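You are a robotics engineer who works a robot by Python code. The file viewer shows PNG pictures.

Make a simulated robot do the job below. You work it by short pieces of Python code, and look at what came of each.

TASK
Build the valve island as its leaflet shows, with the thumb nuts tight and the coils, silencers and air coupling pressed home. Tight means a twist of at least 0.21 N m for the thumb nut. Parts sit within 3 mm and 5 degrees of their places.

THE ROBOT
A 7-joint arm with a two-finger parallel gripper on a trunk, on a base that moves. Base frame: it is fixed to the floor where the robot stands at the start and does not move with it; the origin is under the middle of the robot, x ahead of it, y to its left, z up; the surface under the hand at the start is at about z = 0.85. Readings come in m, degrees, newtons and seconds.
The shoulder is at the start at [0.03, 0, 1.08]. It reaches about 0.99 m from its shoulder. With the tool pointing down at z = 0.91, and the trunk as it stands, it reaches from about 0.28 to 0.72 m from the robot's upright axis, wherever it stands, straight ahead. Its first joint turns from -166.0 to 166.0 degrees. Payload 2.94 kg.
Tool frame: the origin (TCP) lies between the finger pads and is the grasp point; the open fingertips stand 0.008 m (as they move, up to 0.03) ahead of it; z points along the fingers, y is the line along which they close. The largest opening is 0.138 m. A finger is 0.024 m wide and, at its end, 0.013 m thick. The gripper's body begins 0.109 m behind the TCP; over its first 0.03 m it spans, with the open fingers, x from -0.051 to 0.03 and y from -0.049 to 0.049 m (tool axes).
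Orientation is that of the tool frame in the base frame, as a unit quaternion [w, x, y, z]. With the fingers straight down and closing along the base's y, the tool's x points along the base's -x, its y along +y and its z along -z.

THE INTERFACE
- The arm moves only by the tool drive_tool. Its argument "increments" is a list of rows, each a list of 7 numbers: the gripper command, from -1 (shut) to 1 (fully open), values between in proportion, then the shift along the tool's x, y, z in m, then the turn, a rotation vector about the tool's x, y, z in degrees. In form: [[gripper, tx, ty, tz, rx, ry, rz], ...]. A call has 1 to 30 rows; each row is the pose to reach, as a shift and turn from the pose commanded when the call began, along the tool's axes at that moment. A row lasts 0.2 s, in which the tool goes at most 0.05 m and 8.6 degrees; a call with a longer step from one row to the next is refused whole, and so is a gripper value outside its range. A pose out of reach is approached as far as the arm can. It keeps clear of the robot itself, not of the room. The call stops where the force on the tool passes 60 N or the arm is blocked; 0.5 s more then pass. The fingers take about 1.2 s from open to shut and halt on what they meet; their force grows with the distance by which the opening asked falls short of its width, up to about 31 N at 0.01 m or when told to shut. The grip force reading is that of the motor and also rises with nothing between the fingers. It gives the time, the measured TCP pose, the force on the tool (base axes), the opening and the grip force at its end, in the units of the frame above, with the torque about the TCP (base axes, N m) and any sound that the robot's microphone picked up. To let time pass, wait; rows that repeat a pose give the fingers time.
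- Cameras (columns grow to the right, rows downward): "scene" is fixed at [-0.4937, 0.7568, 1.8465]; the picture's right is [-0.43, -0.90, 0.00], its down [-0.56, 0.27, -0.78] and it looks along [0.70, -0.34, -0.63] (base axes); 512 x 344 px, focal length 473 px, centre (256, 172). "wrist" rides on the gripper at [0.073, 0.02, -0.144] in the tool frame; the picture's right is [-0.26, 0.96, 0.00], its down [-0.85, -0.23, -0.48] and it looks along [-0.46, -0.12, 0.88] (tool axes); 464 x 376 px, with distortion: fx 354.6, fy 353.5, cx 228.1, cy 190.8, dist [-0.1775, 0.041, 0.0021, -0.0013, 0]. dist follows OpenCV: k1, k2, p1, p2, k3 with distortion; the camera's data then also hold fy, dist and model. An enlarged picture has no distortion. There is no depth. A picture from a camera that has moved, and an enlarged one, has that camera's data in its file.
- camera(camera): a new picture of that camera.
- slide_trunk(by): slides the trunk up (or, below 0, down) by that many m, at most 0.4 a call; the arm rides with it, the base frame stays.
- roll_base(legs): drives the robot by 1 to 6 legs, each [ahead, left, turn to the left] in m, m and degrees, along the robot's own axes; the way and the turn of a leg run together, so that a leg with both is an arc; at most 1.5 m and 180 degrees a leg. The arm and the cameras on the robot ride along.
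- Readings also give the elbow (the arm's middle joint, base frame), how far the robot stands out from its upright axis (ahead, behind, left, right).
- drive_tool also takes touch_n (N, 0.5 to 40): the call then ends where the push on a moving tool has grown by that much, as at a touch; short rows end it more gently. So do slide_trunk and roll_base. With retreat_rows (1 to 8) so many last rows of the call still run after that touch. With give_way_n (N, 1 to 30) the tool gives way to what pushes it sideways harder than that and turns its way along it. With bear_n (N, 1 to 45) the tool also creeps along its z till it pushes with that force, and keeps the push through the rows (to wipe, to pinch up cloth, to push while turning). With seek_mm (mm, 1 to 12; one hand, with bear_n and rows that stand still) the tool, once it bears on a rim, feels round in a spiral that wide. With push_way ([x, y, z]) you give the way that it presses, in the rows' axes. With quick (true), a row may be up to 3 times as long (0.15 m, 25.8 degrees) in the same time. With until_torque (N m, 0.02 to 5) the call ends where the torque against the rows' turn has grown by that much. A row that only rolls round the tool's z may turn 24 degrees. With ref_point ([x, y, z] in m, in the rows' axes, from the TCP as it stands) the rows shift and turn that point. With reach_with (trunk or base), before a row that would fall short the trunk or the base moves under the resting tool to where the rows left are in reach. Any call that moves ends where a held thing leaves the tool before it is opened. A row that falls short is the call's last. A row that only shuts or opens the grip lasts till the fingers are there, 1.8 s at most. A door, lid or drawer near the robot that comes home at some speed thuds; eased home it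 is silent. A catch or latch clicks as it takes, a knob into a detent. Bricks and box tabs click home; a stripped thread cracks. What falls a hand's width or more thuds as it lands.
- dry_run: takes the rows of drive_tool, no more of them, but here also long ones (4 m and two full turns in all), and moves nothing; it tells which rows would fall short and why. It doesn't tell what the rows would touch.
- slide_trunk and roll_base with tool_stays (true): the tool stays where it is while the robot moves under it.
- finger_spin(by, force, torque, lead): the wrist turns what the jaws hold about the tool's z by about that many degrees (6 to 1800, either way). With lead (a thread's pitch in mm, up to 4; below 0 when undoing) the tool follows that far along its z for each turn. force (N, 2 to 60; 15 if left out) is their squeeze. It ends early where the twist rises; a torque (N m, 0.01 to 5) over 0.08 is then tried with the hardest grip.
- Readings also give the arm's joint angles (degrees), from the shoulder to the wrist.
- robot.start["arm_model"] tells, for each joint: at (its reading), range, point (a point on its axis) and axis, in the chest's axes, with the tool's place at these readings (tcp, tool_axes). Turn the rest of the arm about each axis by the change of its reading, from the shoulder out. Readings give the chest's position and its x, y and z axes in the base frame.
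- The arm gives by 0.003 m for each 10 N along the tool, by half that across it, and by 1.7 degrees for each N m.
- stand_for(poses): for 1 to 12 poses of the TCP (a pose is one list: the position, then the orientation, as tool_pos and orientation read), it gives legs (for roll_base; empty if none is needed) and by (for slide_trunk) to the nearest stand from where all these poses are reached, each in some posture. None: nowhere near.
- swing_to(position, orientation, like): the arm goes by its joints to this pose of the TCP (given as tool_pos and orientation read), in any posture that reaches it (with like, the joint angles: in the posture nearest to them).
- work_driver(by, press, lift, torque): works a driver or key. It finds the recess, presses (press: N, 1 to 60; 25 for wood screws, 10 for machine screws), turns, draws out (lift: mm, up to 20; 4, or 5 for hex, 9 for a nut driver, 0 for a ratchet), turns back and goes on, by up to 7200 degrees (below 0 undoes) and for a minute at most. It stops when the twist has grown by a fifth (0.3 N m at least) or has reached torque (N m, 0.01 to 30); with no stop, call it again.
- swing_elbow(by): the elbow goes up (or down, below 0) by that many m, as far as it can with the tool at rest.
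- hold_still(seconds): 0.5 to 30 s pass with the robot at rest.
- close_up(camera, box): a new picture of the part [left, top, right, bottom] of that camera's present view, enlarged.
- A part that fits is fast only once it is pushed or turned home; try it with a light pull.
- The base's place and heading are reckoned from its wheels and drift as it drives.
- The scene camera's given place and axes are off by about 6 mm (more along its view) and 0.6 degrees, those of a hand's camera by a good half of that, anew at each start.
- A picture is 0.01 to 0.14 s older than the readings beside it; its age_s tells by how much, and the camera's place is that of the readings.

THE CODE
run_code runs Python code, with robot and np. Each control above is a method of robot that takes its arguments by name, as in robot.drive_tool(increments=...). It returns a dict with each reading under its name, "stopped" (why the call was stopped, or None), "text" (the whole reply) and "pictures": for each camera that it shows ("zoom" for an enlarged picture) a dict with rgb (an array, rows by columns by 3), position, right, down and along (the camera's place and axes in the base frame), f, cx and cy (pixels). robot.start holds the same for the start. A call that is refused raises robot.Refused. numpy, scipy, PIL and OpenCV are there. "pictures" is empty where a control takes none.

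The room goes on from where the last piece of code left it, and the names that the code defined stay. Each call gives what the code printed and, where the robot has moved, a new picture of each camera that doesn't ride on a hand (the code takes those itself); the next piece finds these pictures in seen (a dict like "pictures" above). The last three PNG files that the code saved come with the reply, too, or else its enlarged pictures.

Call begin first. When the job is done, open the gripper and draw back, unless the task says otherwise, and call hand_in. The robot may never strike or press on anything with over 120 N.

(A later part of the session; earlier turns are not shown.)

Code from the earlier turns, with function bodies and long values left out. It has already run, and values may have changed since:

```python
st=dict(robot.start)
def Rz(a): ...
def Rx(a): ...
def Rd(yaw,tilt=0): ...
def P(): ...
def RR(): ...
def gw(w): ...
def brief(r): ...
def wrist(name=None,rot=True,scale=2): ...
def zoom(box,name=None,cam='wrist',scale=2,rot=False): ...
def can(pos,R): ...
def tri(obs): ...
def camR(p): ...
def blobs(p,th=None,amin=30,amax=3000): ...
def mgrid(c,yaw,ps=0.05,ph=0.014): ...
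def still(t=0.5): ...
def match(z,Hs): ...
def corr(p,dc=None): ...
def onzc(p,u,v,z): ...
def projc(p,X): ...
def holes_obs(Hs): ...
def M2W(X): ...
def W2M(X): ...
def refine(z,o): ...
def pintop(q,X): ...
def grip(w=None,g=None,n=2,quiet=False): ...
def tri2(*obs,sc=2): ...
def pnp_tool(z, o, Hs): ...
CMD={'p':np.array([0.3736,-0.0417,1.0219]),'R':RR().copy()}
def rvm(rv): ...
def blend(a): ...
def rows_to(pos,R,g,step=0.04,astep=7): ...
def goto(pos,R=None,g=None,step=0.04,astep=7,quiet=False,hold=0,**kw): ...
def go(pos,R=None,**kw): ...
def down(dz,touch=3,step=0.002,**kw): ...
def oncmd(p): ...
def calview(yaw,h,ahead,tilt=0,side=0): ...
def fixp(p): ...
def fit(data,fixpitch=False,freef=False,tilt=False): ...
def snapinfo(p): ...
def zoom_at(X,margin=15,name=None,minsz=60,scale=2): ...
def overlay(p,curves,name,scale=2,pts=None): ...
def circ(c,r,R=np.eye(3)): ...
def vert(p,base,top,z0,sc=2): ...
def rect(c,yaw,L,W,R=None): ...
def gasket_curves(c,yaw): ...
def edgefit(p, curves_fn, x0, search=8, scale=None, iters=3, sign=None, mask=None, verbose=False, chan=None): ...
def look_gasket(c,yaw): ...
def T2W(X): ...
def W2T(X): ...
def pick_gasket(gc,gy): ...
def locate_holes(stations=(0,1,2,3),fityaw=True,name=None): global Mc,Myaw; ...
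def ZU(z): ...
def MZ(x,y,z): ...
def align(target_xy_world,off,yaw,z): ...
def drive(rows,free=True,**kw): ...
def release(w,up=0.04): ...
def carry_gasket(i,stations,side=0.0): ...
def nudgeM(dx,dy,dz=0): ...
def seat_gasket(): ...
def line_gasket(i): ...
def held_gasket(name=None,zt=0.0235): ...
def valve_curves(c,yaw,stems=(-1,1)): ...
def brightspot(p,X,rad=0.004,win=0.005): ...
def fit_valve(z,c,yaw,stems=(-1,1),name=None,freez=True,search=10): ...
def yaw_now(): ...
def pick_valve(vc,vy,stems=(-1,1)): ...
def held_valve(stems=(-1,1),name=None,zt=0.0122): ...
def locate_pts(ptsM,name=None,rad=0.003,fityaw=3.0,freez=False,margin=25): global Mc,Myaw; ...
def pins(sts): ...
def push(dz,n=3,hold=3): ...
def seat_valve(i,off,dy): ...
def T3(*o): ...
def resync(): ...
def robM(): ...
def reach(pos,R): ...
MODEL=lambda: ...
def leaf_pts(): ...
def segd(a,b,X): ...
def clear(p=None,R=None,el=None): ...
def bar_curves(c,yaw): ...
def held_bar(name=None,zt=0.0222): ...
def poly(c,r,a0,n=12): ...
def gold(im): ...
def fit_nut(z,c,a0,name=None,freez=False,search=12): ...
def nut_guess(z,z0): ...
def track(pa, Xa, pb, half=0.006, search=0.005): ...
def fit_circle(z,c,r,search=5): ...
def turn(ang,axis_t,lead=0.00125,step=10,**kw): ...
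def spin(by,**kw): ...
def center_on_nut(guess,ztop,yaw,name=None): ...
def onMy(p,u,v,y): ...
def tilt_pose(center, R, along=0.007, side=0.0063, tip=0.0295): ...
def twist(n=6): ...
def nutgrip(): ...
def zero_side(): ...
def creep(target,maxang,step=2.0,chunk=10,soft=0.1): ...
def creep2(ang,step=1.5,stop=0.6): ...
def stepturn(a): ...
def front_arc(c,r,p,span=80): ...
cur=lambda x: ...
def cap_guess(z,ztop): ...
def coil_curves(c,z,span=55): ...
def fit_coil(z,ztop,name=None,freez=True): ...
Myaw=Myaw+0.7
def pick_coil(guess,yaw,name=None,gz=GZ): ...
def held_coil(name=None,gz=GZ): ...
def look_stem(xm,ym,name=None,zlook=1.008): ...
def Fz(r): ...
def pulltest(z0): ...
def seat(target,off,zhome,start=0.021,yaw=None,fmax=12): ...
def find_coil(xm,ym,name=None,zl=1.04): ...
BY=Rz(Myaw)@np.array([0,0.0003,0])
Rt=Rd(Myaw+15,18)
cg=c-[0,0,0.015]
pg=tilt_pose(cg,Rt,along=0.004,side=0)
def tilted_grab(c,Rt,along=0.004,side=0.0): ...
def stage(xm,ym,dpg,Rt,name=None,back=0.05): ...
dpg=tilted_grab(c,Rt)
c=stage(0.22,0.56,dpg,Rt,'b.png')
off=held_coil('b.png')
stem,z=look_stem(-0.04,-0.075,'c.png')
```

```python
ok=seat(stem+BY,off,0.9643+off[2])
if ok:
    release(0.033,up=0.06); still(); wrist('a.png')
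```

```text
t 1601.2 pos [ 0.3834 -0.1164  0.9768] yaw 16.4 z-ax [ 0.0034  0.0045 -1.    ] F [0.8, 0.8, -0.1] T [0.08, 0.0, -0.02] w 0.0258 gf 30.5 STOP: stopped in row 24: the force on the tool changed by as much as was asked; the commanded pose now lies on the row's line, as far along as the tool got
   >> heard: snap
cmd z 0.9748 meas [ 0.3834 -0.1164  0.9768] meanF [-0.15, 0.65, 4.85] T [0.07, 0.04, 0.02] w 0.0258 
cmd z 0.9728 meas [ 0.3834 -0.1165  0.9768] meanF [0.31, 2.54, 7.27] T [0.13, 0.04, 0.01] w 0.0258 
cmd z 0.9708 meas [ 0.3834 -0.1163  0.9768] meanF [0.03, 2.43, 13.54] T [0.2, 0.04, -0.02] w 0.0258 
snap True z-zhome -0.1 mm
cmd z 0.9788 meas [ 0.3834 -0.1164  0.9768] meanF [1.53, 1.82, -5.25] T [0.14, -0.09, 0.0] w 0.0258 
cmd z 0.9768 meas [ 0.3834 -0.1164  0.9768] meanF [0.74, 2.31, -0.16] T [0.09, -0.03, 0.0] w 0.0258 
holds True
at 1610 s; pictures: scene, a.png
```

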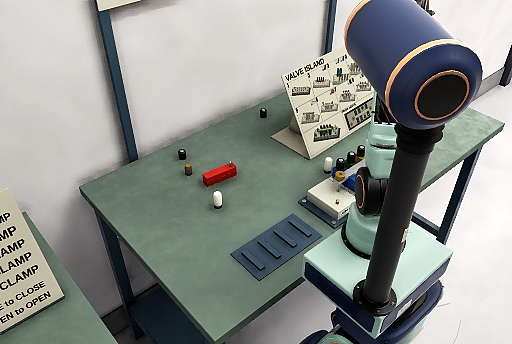

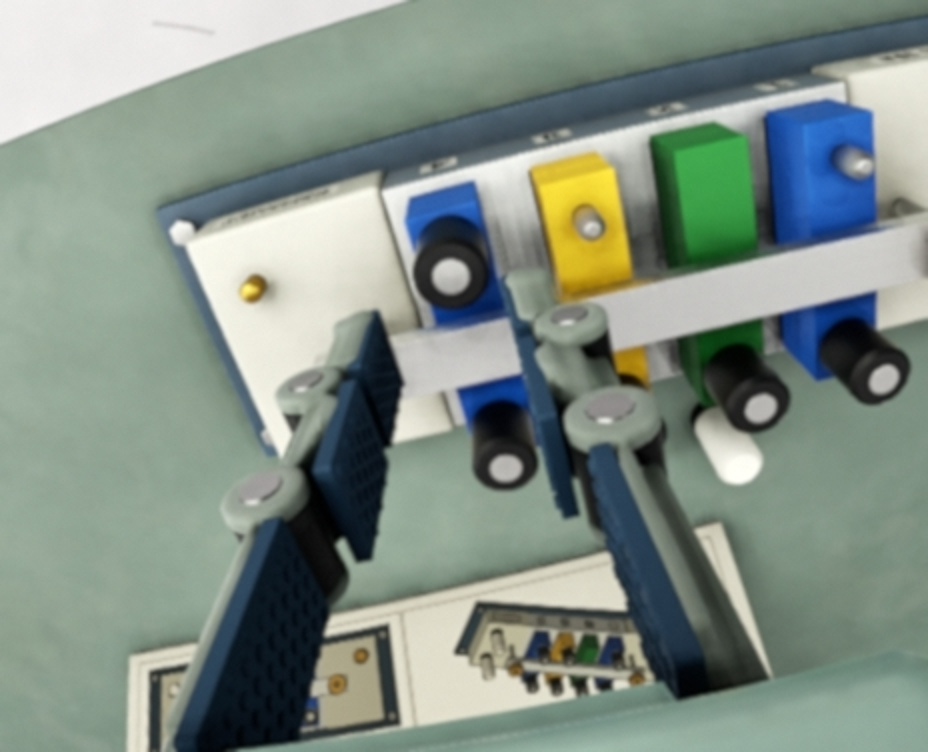

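```python
go(MZ(0.08,0.20,1.05),quiet=True)
Rt=Rd(Myaw,14); cg=MZ(0.497,0.353,0.865)
pg=tilt_pose(cg,Rt,along=0.004,side=0)
go(pg-0.11*Rt[:,2],Rt,g=gw(0.05),quiet=True); still(); wrist('b.png')
c=fit_coil(zoom_at([cg+[0,0,0.005]],minsz=110),0.8803,freez=False); print(W2M(c))
cg=c-[0,0,0.015]; pg=tilt_pose(cg,Rt,along=0.004,side=0)
print(reach(pg,Rt))
go(pg-0.035*Rt[:,2],Rt,g=gw(0.044),quiet=True,step=0.01,hold=1); still()
c=fit_coil(zoom_at([cg+[0,0,0.005]],minsz=130),0.8803,freez=False,name='a.png'); print(W2M(c))
```

```text
fit [0.7758 0.4423 0.8803] n 85 / 85 inl 85 med 0.26
[ 0.4956  0.351  -0.0134]
every row is in reach
fit [0.7769 0.4421 0.8803] n 85 / 85 inl 67 med 0.25
[ 0.4965  0.3505 -0.0134]
at 1618 s; pictures: scene, b.png, a.png
```

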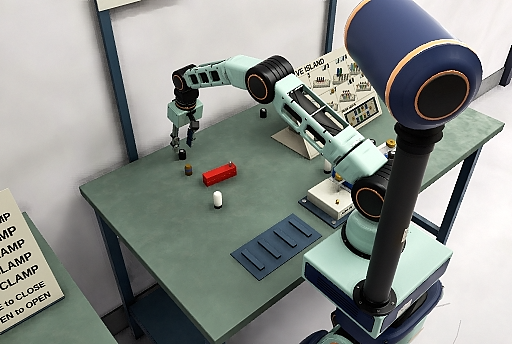

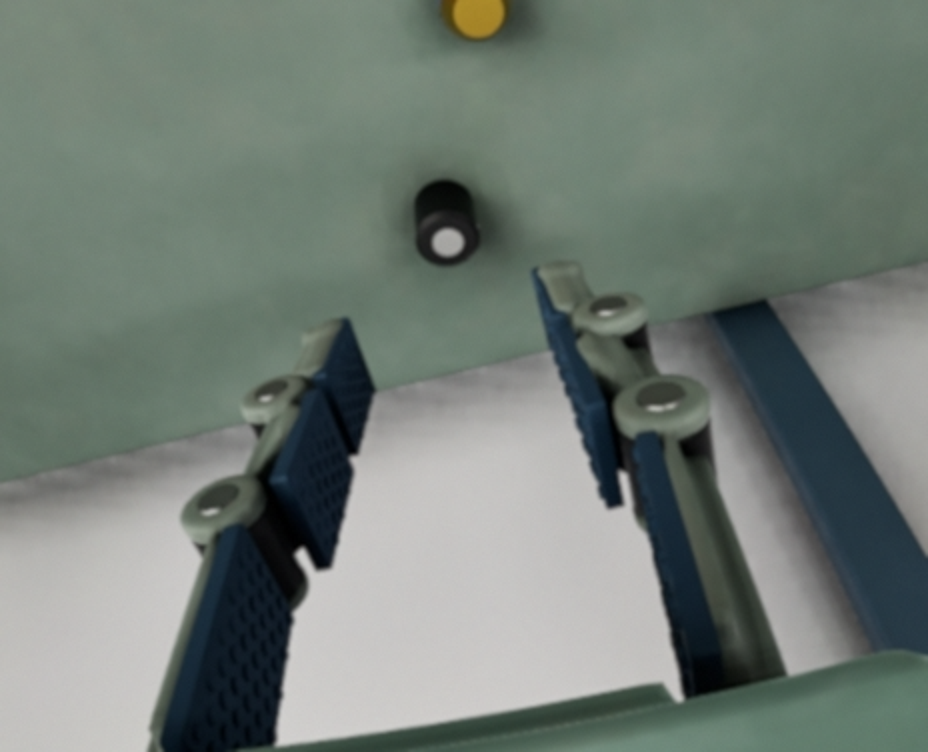

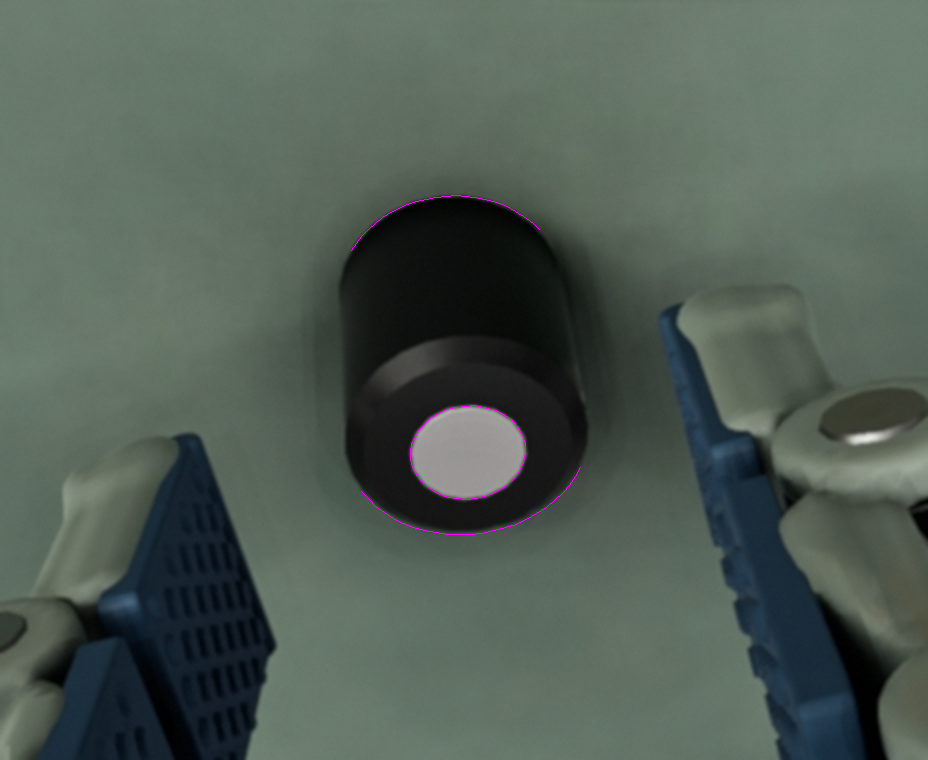

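```python
dpg=tilted_grab(c,Rt)
go(ZU(0.99),step=0.015,quiet=True); still()
c=stage(0.22,0.56,dpg,Rt,'a.png')
go(ZU(0.95),quiet=True)
pick_coil(c,Myaw); off=held_coil('b.png')
go(ZU(1.04),quiet=True)
go(MZ(0.08,0.20,1.04),quiet=True)
stem,z=look_stem(-0.04,-0.025,'c.png')
```

```text
t 1622.3 pos [0.7714 0.4415 0.8911] yaw 16.5 z-ax [ 0.2346  0.07   -0.9696] F [-0.2, -1.0, 0.2] T [-0.01, 0.01, -0.01] w 0.0261 gf 31.1  
t 1632.1 pos [0.4464 0.563  0.8908] yaw 16.5 z-ax [ 0.2343  0.072  -0.9695] F [0.4, -1.2, 0.1] T [-0.03, 0.0, 0.01] w 0.0261 gf 30.4 STOP: stopped in row 13: the force on the tool changed by as much as was asked; the commanded pose now lies on the row's line, as far along as the tool got
F [0.06, 0.31, 0.62] dz 0.0010574589799621226
fit [0.4526 0.5647 0.8803] n 85 / 85 inl 84 med 0.26
[ 0.2203  0.5601 -0.0134]
fit [0.453  0.5652 0.8803] n 85 / 85 inl 85 med 0.24
fit [0.4531 0.5648 0.8803] n 85 / 85 inl 85 med 0.24
t 1642.2 pos [0.4523 0.5641 0.8925] yaw 16.7 z-ax [-0.002  -0.0003 -1.    ] F [0.4, 1.1, 0.0] T [0.02, 0.02, 0.02] w 0.0259 gf 30.6  
fit [0.4538 0.5648 0.9168] n 83 / 85 inl 80 med 0.27
in hand [-0.6384 -0.2849 13.3571]
stem [-39.6385 -23.6545] r 2.4 spot diff [-1.08 -0.59] P-CMD [0.5 0.6 0.6]
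at 1651 s; pictures: scene, a.png, b.png, c.png
```

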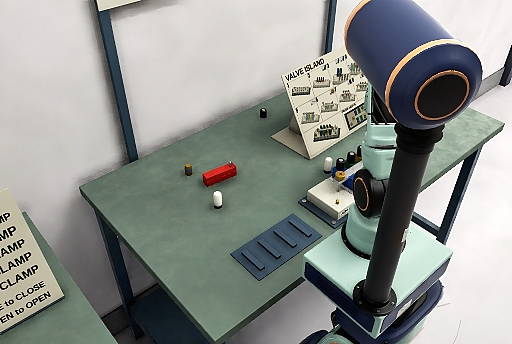

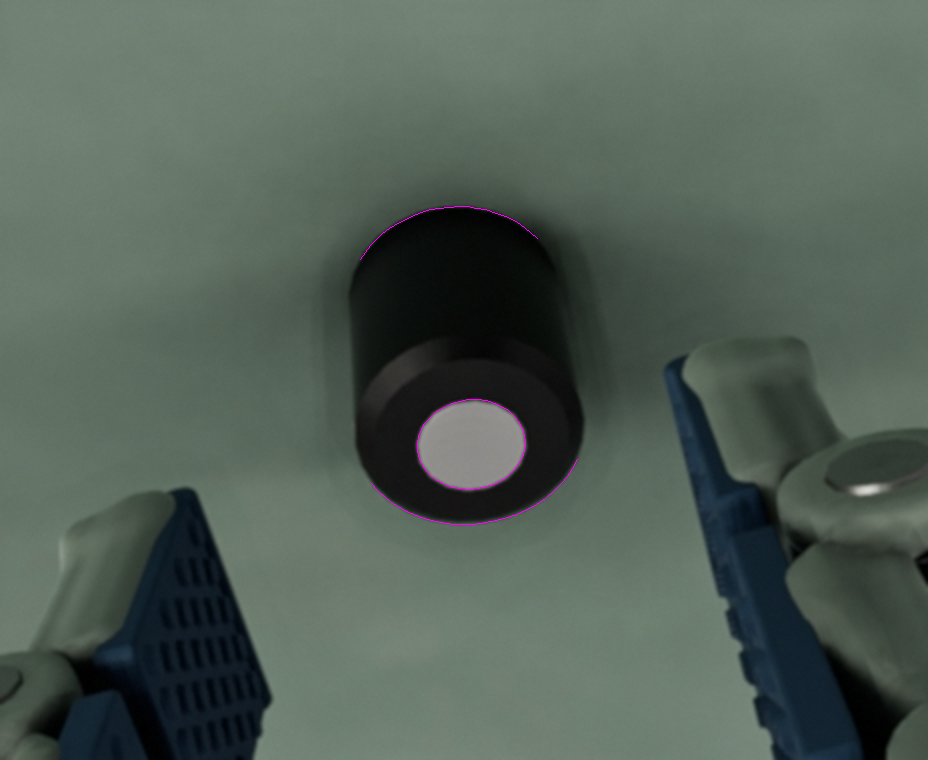

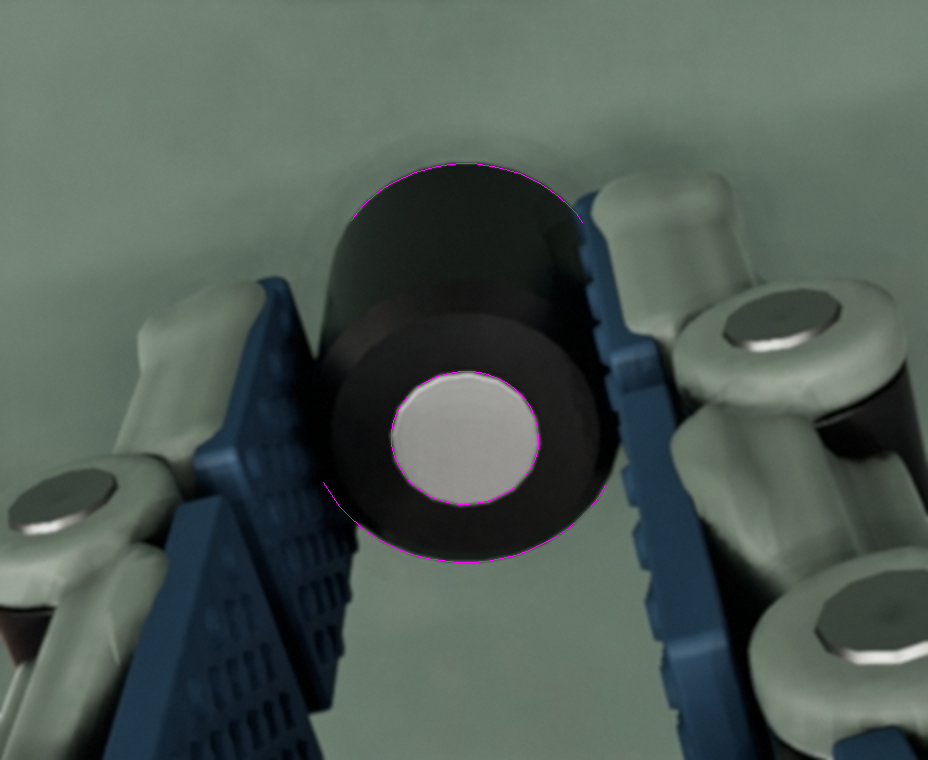

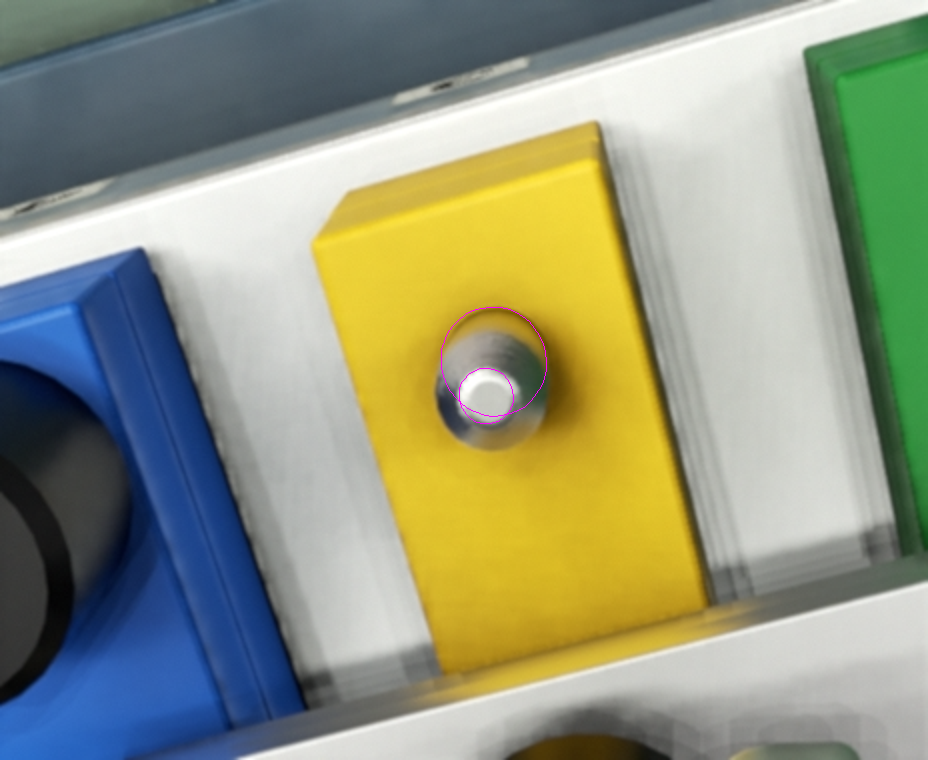

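```python
ok=seat(stem+BY,off,0.9643+off[2])
if ok:
    release(0.033,up=0.06); still(); wrist('a.png')
    go(MZ(0.12,0.25,1.06),quiet=True)
    go(MZ(0.42,0.22,1.08),quiet=True); clear(); print(st['joint angles'], st['joints allow a turn about the tool\'s z of'] if 'joints allow a turn about the tool\'s z of' in st else '')
    zoom([240,40,380,170],'b.png','scene')
```

```text
t 1659.1 pos [ 0.3686 -0.0682  0.9771] yaw 16.6 z-ax [ 0.  0. -1.] F [-0.5, -0.8, -0.3] T [-0.01, -0.01, 0.0] w 0.0259 gf 31.3 STOP: stopped in row 24: the force on the tool changed by as much as was asked; the commanded pose now lies on the row's line, as far along as the tool got
   >> heard: snap
cmd z 0.9751 meas [ 0.3686 -0.0682  0.9771] meanF [-2.37, 1.02, 6.17] T [0.0, 0.03, -0.04] w 0.0259 
cmd z 0.9731 meas [ 0.3685 -0.0682  0.9771] meanF [-0.81, 0.85, 10.66] T [0.02, 0.01, -0.02] w 0.0259 
cmd z 0.9711 meas [ 0.3686 -0.0683  0.9771] meanF [-2.42, 1.71, 16.48] T [0.06, 0.11, 0.02] w 0.0259 
snap True z-zhome -0.6 mm
cmd z 0.9791 meas [ 0.3687 -0.0683  0.9771] meanF [-2.29, 0.62, -6.17] T [0.0, 0.02, 0.01] w 0.0259 
cmd z 0.9771 meas [ 0.3687 -0.0683  0.9771] meanF [-2.67, 1.41, -0.7] T [0.04, 0.05, 0.04] w 0.0259 
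holds True
leaflet clearance (axis): forearm 0.289 hand 0.186 cam 0.216 elbowM [0.073 0.274] 1.337 wristM [0.42 0.22] 1.352
[3.6, 56.5, -8.6, 36.8, 7.2, 87.2, -9.4] [190.0, -170.0]
at 1672 s; pictures: scene, a.png, b.png
```

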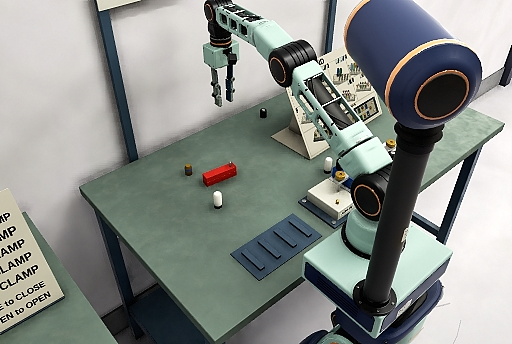

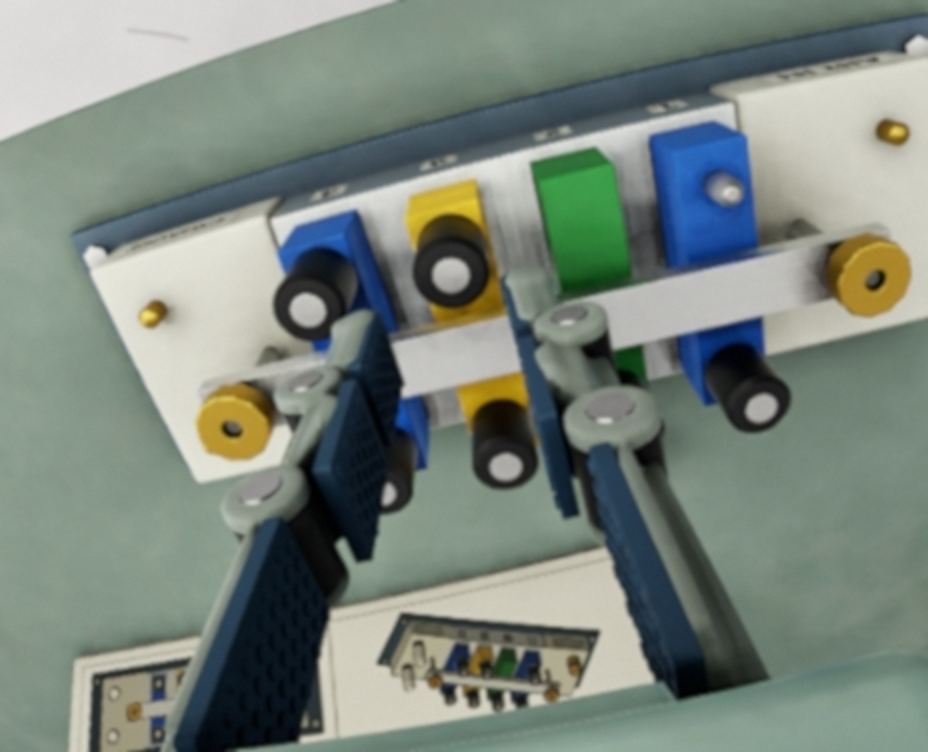

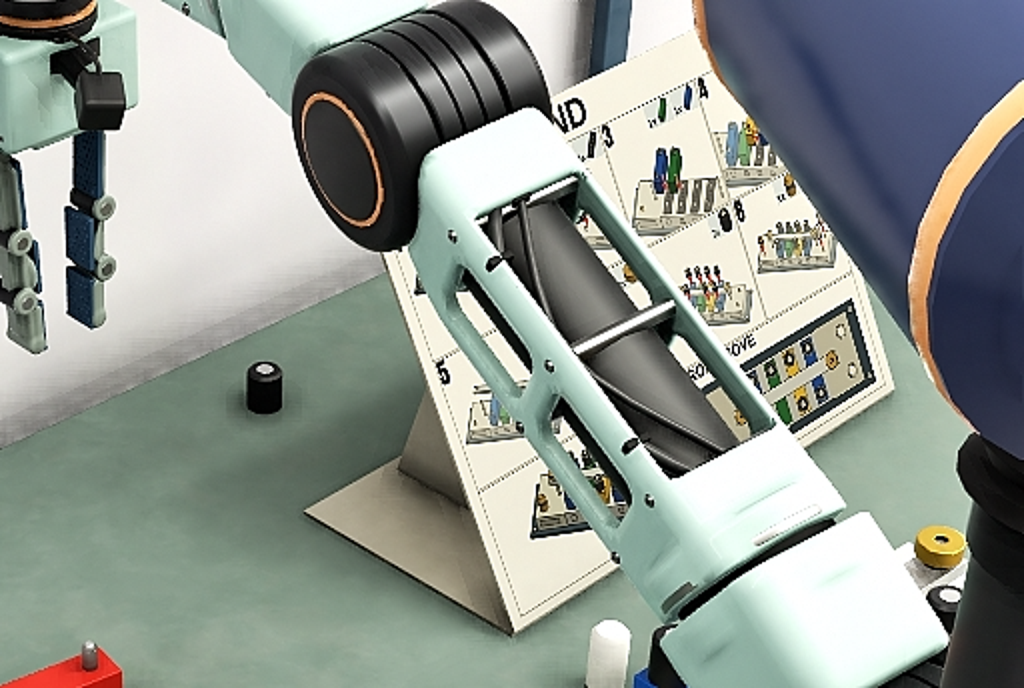

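```python
cg=MZ(0.505,-0.029,0.865)
X=leaf_pts()
for az in (-55,-65,-75):
    for t in (40,45,50,55):
        Rt=Rd(Myaw+az+180,-t); pg=tilt_pose(cg,Rt,along=0.007,side=0.004)
        w=pg-0.272*Rt[:,2]
        print(az,t,'wristM',W2M(w)[:2].round(3),round(w[2],3),'d_sh %.3f'%np.linalg.norm(W2M(w)[:2]-[-0.242,0.292]),'hand %.3f fore %.3f'%(segd(w,pg,X),segd(MZ(0.1,0.24,1.25),w,X)),reach(pg,Rt)[:80])
```

```text
-55 40 wristM [0.398 0.124] 1.093 d_sh 0.662 hand 0.095 fore 0.090 every row is in reach
-55 45 wristM [0.387 0.139] 1.076 d_sh 0.647 hand 0.107 fore 0.104 every row is in reach
-55 50 wristM [0.377 0.154] 1.057 d_sh 0.634 hand 0.117 fore 0.117 every row is in reach
-55 55 wristM [0.368 0.167] 1.037 d_sh 0.623 hand 0.127 fore 0.130 every row is in reach
-65 40 wristM [0.426 0.14 ] 1.093 d_sh 0.685 hand 0.123 fore 0.111 would fall short: row 2, 3, 4, 5, 6 (row 2: the arm is stretched; short by 0.021
-65 45 wristM [0.418 0.157] 1.076 d_sh 0.674 hand 0.136 fore 0.125 would fall short: row 2, 3, 4, 5, 6 (row 2: the arm is stretched; short by 0.018
-65 50 wristM [0.411 0.173] 1.057 d_sh 0.663 hand 0.147 fore 0.139 would fall short: row 2, 3, 4, 5, 6 (row 2: the arm is stretched; short by 0.018
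-65 55 wristM [0.404 0.188] 1.037 d_sh 0.654 hand 0.158 fore 0.152 would fall short: row 2, 3, 4, 5, 6 (row 2: the arm is stretched; short by 0.024
-75 40 wristM [0.457 0.151] 1.093 d_sh 0.713 hand 0.150 fore 0.126 would fall short: row 2, 3, 4, 5, 6, 7, 8 (row 2: the arm is stretched; short by
-75 45 wristM [0.452 0.169] 1.076 d_sh 0.705 hand 0.163 fore 0.140 would fall short: row 2, 3, 4, 5, 6, 7, 8 (row 2: the arm is stretched; short by
-75 50 wristM [0.447 0.186] 1.057 d_sh 0.697 hand 0.175 fore 0.153 would fall short: row 2, 3, 4, 5, 6, 7, 8 (row 2: the arm is stretched; short by
-75 55 wristM [0.443 0.202] 1.037 d_sh 0.691 hand 0.186 fore 0.165 would fall short: row 1, 2, 3, 4, 5, 6, 7, 8 (row 1: the arm is stretched; short
at 1672 s; pictures: scene
```

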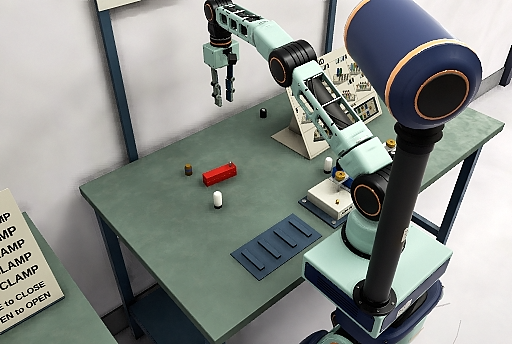

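```python
go(MZ(0.26,0.33,1.06),quiet=True)
go(CMD['p'],Rd(Myaw+112),quiet=True); print(st['joint angles'])
Rt=Rd(Myaw-68+180,-50)
go(MZ(0.38,0.20,1.02),Rt,g=gw(0.05),quiet=True); print(st['joint angles']); clear()
pg=tilt_pose(cg,Rt,along=0.007,side=0.004)
print(reach(pg-0.14*Rt[:,2],Rt), '|', reach(pg,Rt))
go(pg-0.14*Rt[:,2],Rt,quiet=True,step=0.02); clear(); still(); print(st['joint angles']); wrist('a.png')
```

```text
[5.8, 25.8, 12.7, 94.7, -6.3, 60.2, -103.9]
[-19.7, 44.0, -13.8, 89.1, -54.7, 50.3, -64.3]
leaflet clearance (axis): forearm 0.355 hand 0.163 cam 0.209 elbowM [0.017 0.383] 1.403 wristM [0.302 0.393] 1.195
every row is in reach | every row is in reach
leaflet clearance (axis): forearm 0.232 hand 0.156 cam 0.111 elbowM [0.082 0.32 ] 1.326 wristM [0.381 0.277] 1.148
[-5.5, 58.6, -12.9, 68.7, -53.3, 44.8, -75.6]
at 1683 s; pictures: scene, a.png
```

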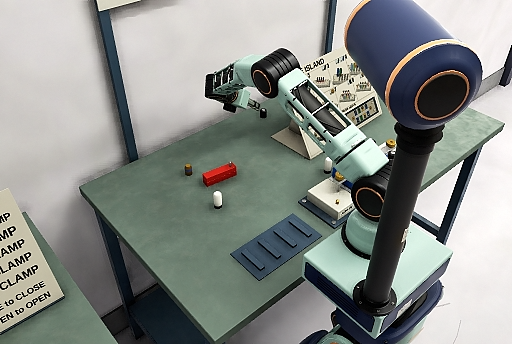

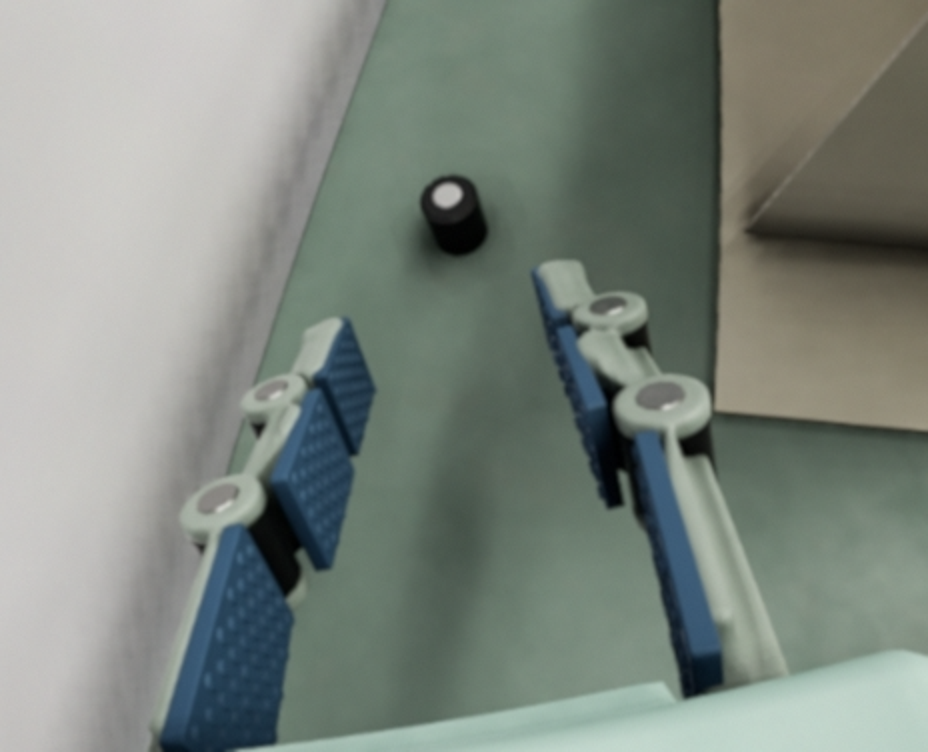

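```python
w=snapinfo(wrist())
print('foot corner',W2M(onzc(w,358,205,0.853)), 'wall edge',W2M(onzc(w,150,120,0.85)))
c=fit_coil(zoom_at([cg+[0,0,0.005]],minsz=110),0.8803,freez=False); print(W2M(c))
cg=c-[0,0,0.015]; pg=tilt_pose(cg,Rt,along=0.007,side=0.004)
for d in (0.10,0.07,0.045):
    r=goto(pg-d*Rt[:,2],Rt,quiet=True,step=0.005,touch_n=4,g=gw(0.046)); clear()
    assert not r['stopped']
still()
c=fit_coil(zoom_at([cg+[0,0,0.005]],minsz=130),0.8803,freez=False,name='a.png'); print(W2M(c))
zoom([180,40,340,170],'b.png','scene')
```

```text
foot corner [ 0.3853  0.0411 -0.0407] wall edge [ 0.5861 -0.021  -0.0437]
fit [0.8938 0.0788 0.8803] n 85 / 85 inl 74 med 0.44
[ 0.5055 -0.031  -0.0134]
leaflet clearance (axis): forearm 0.203 hand 0.155 cam 0.102 elbowM [0.094 0.306] 1.295 wristM [0.393 0.247] 1.122
leaflet clearance (axis): forearm 0.185 hand 0.155 cam 0.102 elbowM [0.101 0.291] 1.275 wristM [0.402 0.226] 1.103
leaflet clearance (axis): forearm 0.170 hand 0.155 cam 0.104 elbowM [0.106 0.276] 1.252 wristM [0.409 0.208] 1.087
fit [0.895  0.0787 0.8803] n 85 / 85 inl 71 med 0.29
[ 0.5067 -0.0314 -0.0134]
at 1690 s; pictures: scene, a.png, b.png
```

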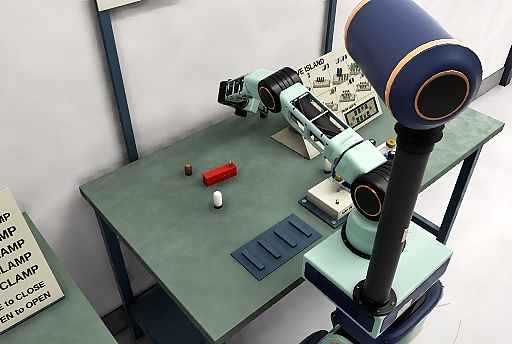

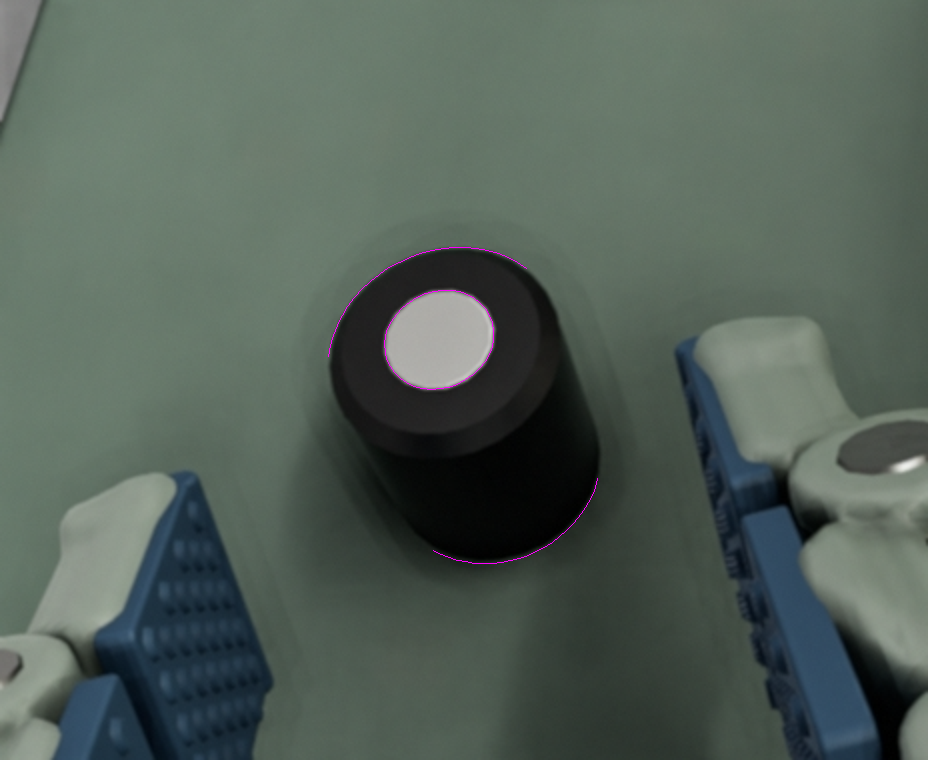

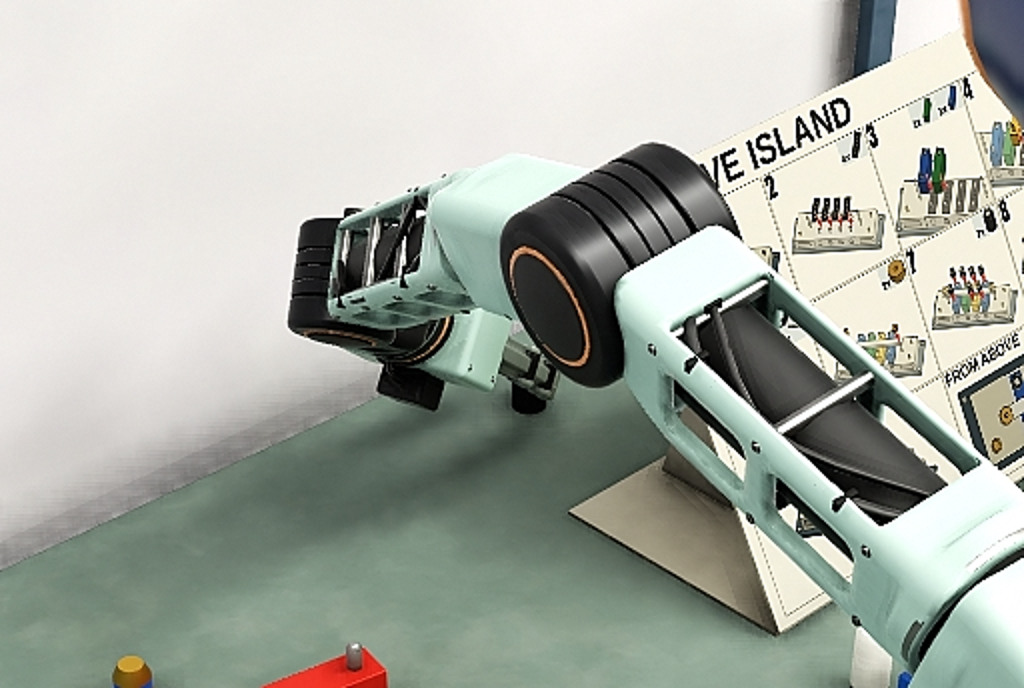

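```python
dpg=tilted_grab(c,Rt,along=0.007,side=0.004); clear()
go(ZU(CMD['p'][2]+0.02),step=0.008,quiet=True)
go(CMD['p']+Rz(Myaw)@np.array([-0.035,0.10,0.045]),step=0.02,quiet=True); clear()
go(MZ(0.42,0.17,0.99),step=0.03,quiet=True); clear(); still(); wrist('a.png'); print(st['gripper_width'])
for xm,ym in [(0.22,0.16),(0.25,0.15),(0.20,0.20),(0.28,0.16)]:
    p=MZ(xm,ym,0.865)+dpg; w=p-0.272*Rt[:,2]; print(xm,ym,W2M(w).round(3),reach(p,Rt)[:80]); clear(p,Rt)
```

```text
t 1695.1 pos [0.8868 0.0893 0.8851] yaw 128.8 z-ax [ 0.4827 -0.5977 -0.6401] F [-0.9, -0.1, 0.3] T [0.01, 0.0, 0.02] w 0.0259 gf 30.8  
leaflet clearance (axis): forearm 0.146 hand 0.155 cam 0.119 elbowM [0.11  0.251] 1.206 wristM [0.423 0.175] 1.058
leaflet clearance (axis): forearm 0.230 hand 0.169 cam 0.117 elbowM [0.09  0.319] 1.305 wristM [0.388 0.275] 1.123
leaflet clearance (axis): forearm 0.318 hand 0.177 cam 0.177 elbowM [0.052 0.371] 1.367 wristM [0.342 0.363] 1.165
0.0259
0.22 0.16 [0.136 0.367 0.164] every row is in reach
leaflet clearance (axis): forearm 0.356 hand 0.111 cam 0.211 elbowM [0.052 0.371] 1.367 wristM [0.136 0.367] 1.057
0.25 0.15 [0.166 0.357 0.164] every row is in reach
leaflet clearance (axis): forearm 0.336 hand 0.109 cam 0.189 elbowM [0.052 0.371] 1.367 wristM [0.166 0.357] 1.057
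0.2 0.2 [0.116 0.407 0.164] every row is in reach
leaflet clearance (axis): forearm 0.400 hand 0.150 cam 0.254 elbowM [0.052 0.371] 1.367 wristM [0.116 0.407] 1.057
0.28 0.16 [0.196 0.367 0.164] every row is in reach
leaflet clearance (axis): forearm 0.337 hand 0.130 cam 0.189 elbowM [0.052 0.371] 1.367 wristM [0.196 0.367] 1.057
at 1699 s; pictures: scene, a.png
```

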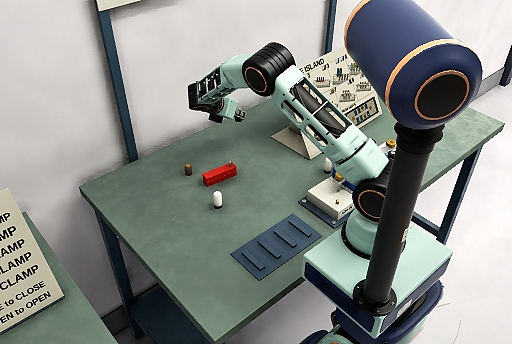

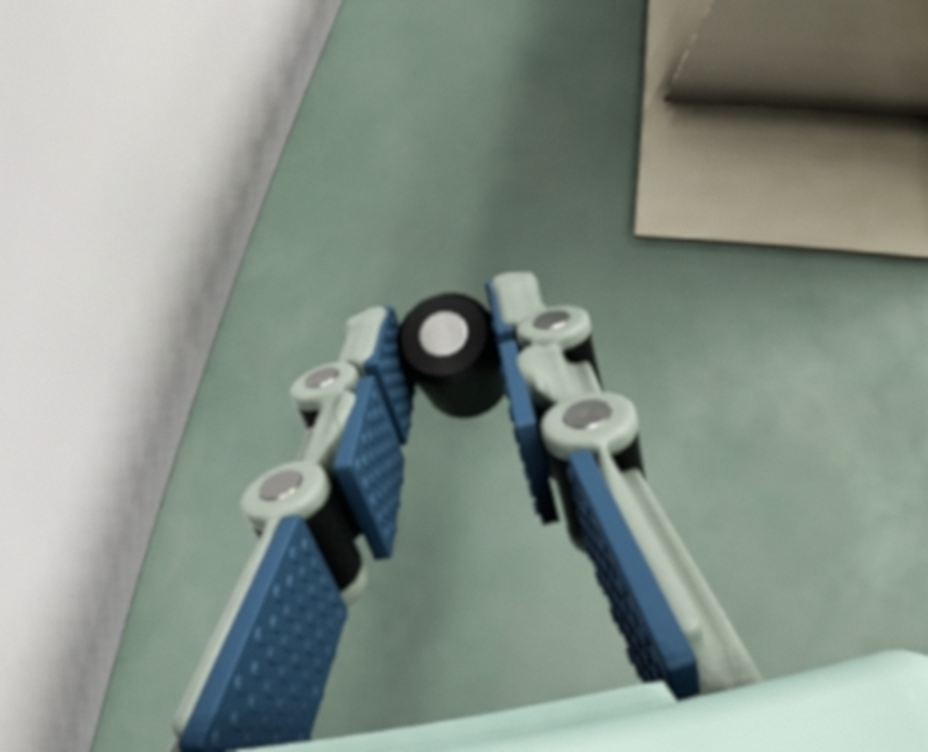

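```python
c=stage(0.19,0.19,dpg,Rt,'a.png',back=0.055); clear()
go(ZU(1.04),quiet=True)
go(MZ(0.22,0.28,1.05),Rd(Myaw+112),quiet=True)
go(CMD['p'],Rd(Myaw),quiet=True); print(st['joint angles'])
print(reach(MZ(-0.04,0.075,0.975),Rd(Myaw)))
```

```text
t 1706.2 pos [0.5199 0.2127 0.8839] yaw 128.8 z-ax [ 0.4827 -0.5977 -0.6401] F [0.1, -0.1, 0.3] T [0.01, 0.01, 0.01] w 0.0259 gf 30.5 STOP: stopped in row 13: the force on the tool changed by as much as was asked; the commanded pose now lies on the row's line, as far along as the tool got
F [0.44, 0.11, 0.06] dz 0.0013731010095769935
fit [0.5296 0.2015 0.8803] n 85 / 85 inl 83 med 0.26
[ 0.1911  0.19   -0.0134]
leaflet clearance (axis): forearm 0.444 hand 0.183 cam 0.300 elbowM [-0.041  0.455] 1.422 wristM [0.091 0.436] 1.094
[-19.4, 21.9, -26.1, 104.4, 11.1, 56.2, -11.7]
every row is in reach
at 1717 s; pictures: scene, a.png
```

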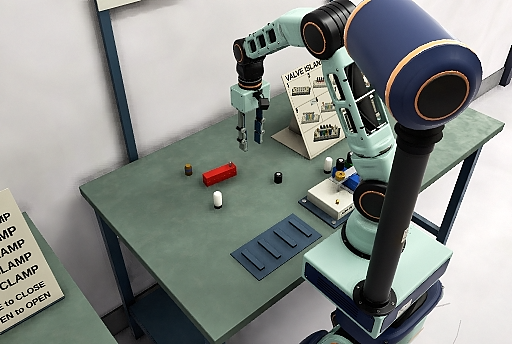

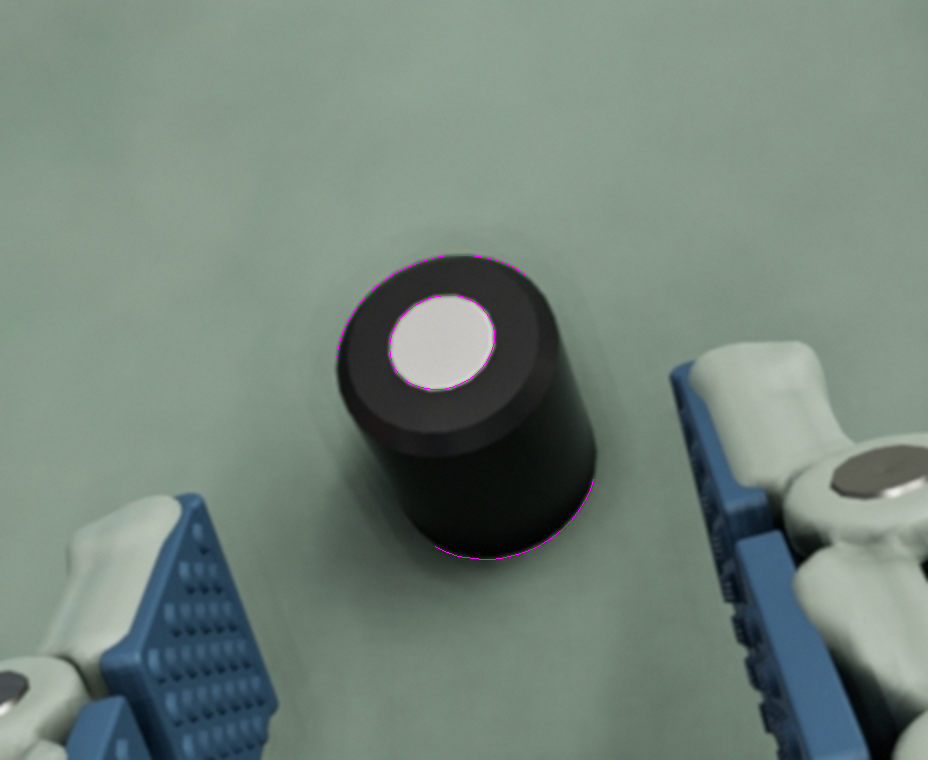

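```python
c=find_coil(0.191,0.19,zl=1.02)
pick_coil(c,Myaw); off=held_coil('b.png')
go(ZU(1.04),quiet=True)
stem,z=look_stem(-0.04,0.075,'c.png')
```

```text
fit [0.5277 0.2009 0.8803] n 85 / 85 inl 84 med 0.24
coil M [0.1891 0.19  ]
fit [0.5286 0.2011 0.8803] n 85 / 85 inl 79 med 0.25
fit [0.5289 0.2009 0.8803] n 85 / 85 inl 85 med 0.25
t 1724.4 pos [0.5292 0.2009 0.8939] yaw 16.8 z-ax [ 0.0023 -0.0017 -1.    ] F [-0.6, 0.2, 0.1] T [0.03, -0.01, -0.01] w 0.0259 gf 30.4  
fit [0.5296 0.2009 0.9162] n 82 / 85 inl 81 med 0.28
in hand [-0.6115 -0.2811 13.7702]
stem [-38.9346  75.816 ] r 2.37 spot diff [-1.04 -0.09] P-CMD [-0.8 -0.5  0. ]
at 1731 s; pictures: scene, b.png, c.png
```

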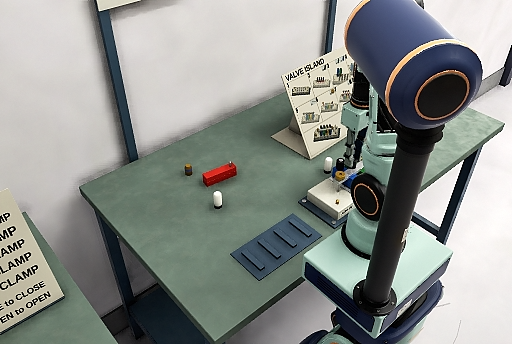

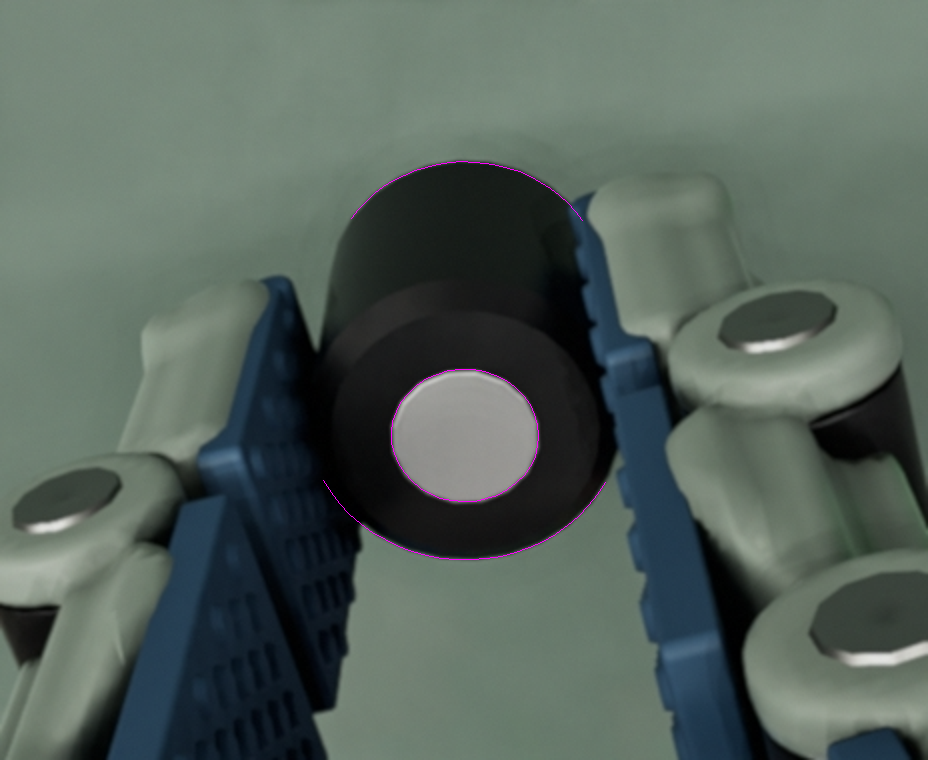

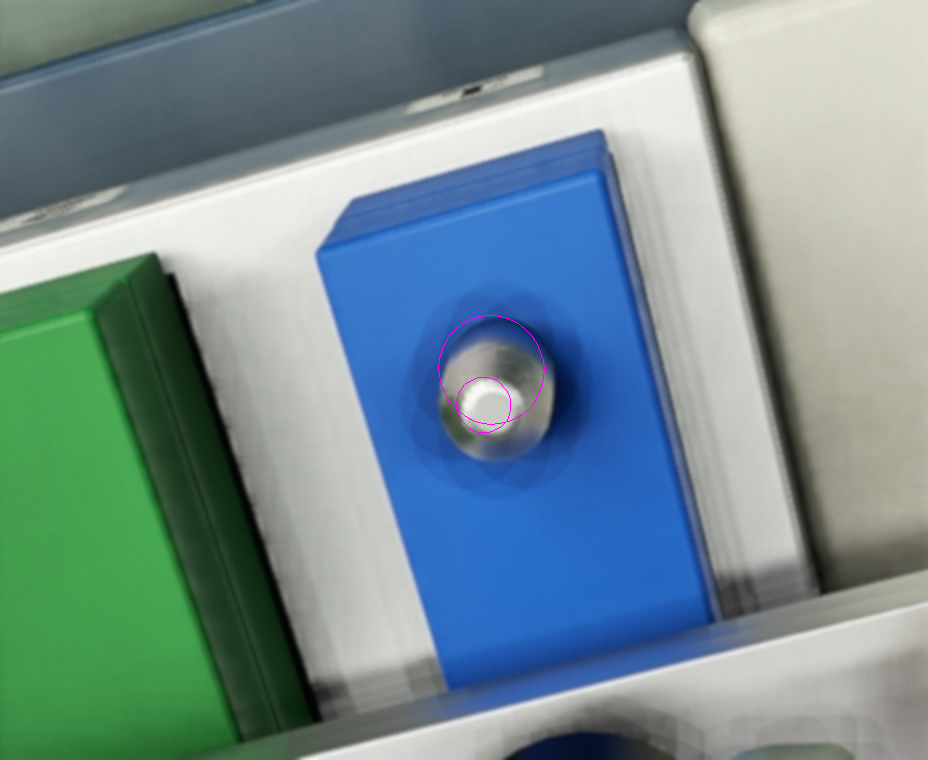

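```python
ok=seat(stem+2.2*BY,off,0.9643+off[2])
if ok:
    release(0.033,up=0.06); still(); wrist('a.png')
    go(MZ(0.10,0.20,1.08),quiet=True)
    go(MZ(0.22,0.40,1.08),quiet=True)
    zoom([310,85,385,145],'b.png','scene')
    for z_ in (0.93,0.99): print(reach(MZ(-0.035,0.165,z_),Rd(Myaw)))
```

```text
t 1738.3 pos [0.3407 0.0263 0.9779] yaw 16.8 z-ax [ 0.0026 -0.0037 -1.    ] F [0.4, 0.3, -0.3] T [-0.02, -0.02, 0.01] w 0.0259 gf 30.6 STOP: stopped in row 22: the force on the tool changed by as much as was asked; the commanded pose now lies on the row's line, as far along as the tool got
   >> heard: snap
cmd z 0.9759 meas [0.3407 0.0263 0.9779] meanF [-0.32, 0.22, 6.84] T [-0.01, -0.01, -0.04] w 0.0259 
cmd z 0.9739 meas [0.3407 0.0262 0.9779] meanF [-0.03, 0.15, 9.12] T [-0.05, 0.0, 0.01] w 0.0259 
cmd z 0.9719 meas [0.3407 0.0262 0.9779] meanF [-0.94, 1.14, 17.83] T [0.0, 0.04, -0.01] w 0.0259 
snap True z-zhome -0.2 mm
cmd z 0.9799 meas [0.3407 0.0263 0.9779] meanF [0.8, -0.34, -7.03] T [-0.03, -0.04, 0.02] w 0.0259 
cmd z 0.9779 meas [0.3407 0.0263 0.9779] meanF [-0.24, 0.35, -0.81] T [0.02, 0.0, 0.02] w 0.0259 
holds True
would fall short: row 4 (row 4: joint 4 at its end (1 is at the shoulder); short by 0.043 m and 0.0 degrees; the last pose is in reach with the trunk moved by -0.1 m; with reach_with the robot looks for a place from which the rows
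every row is in reach
at 1751 s; pictures: scene, a.png, b.png
```

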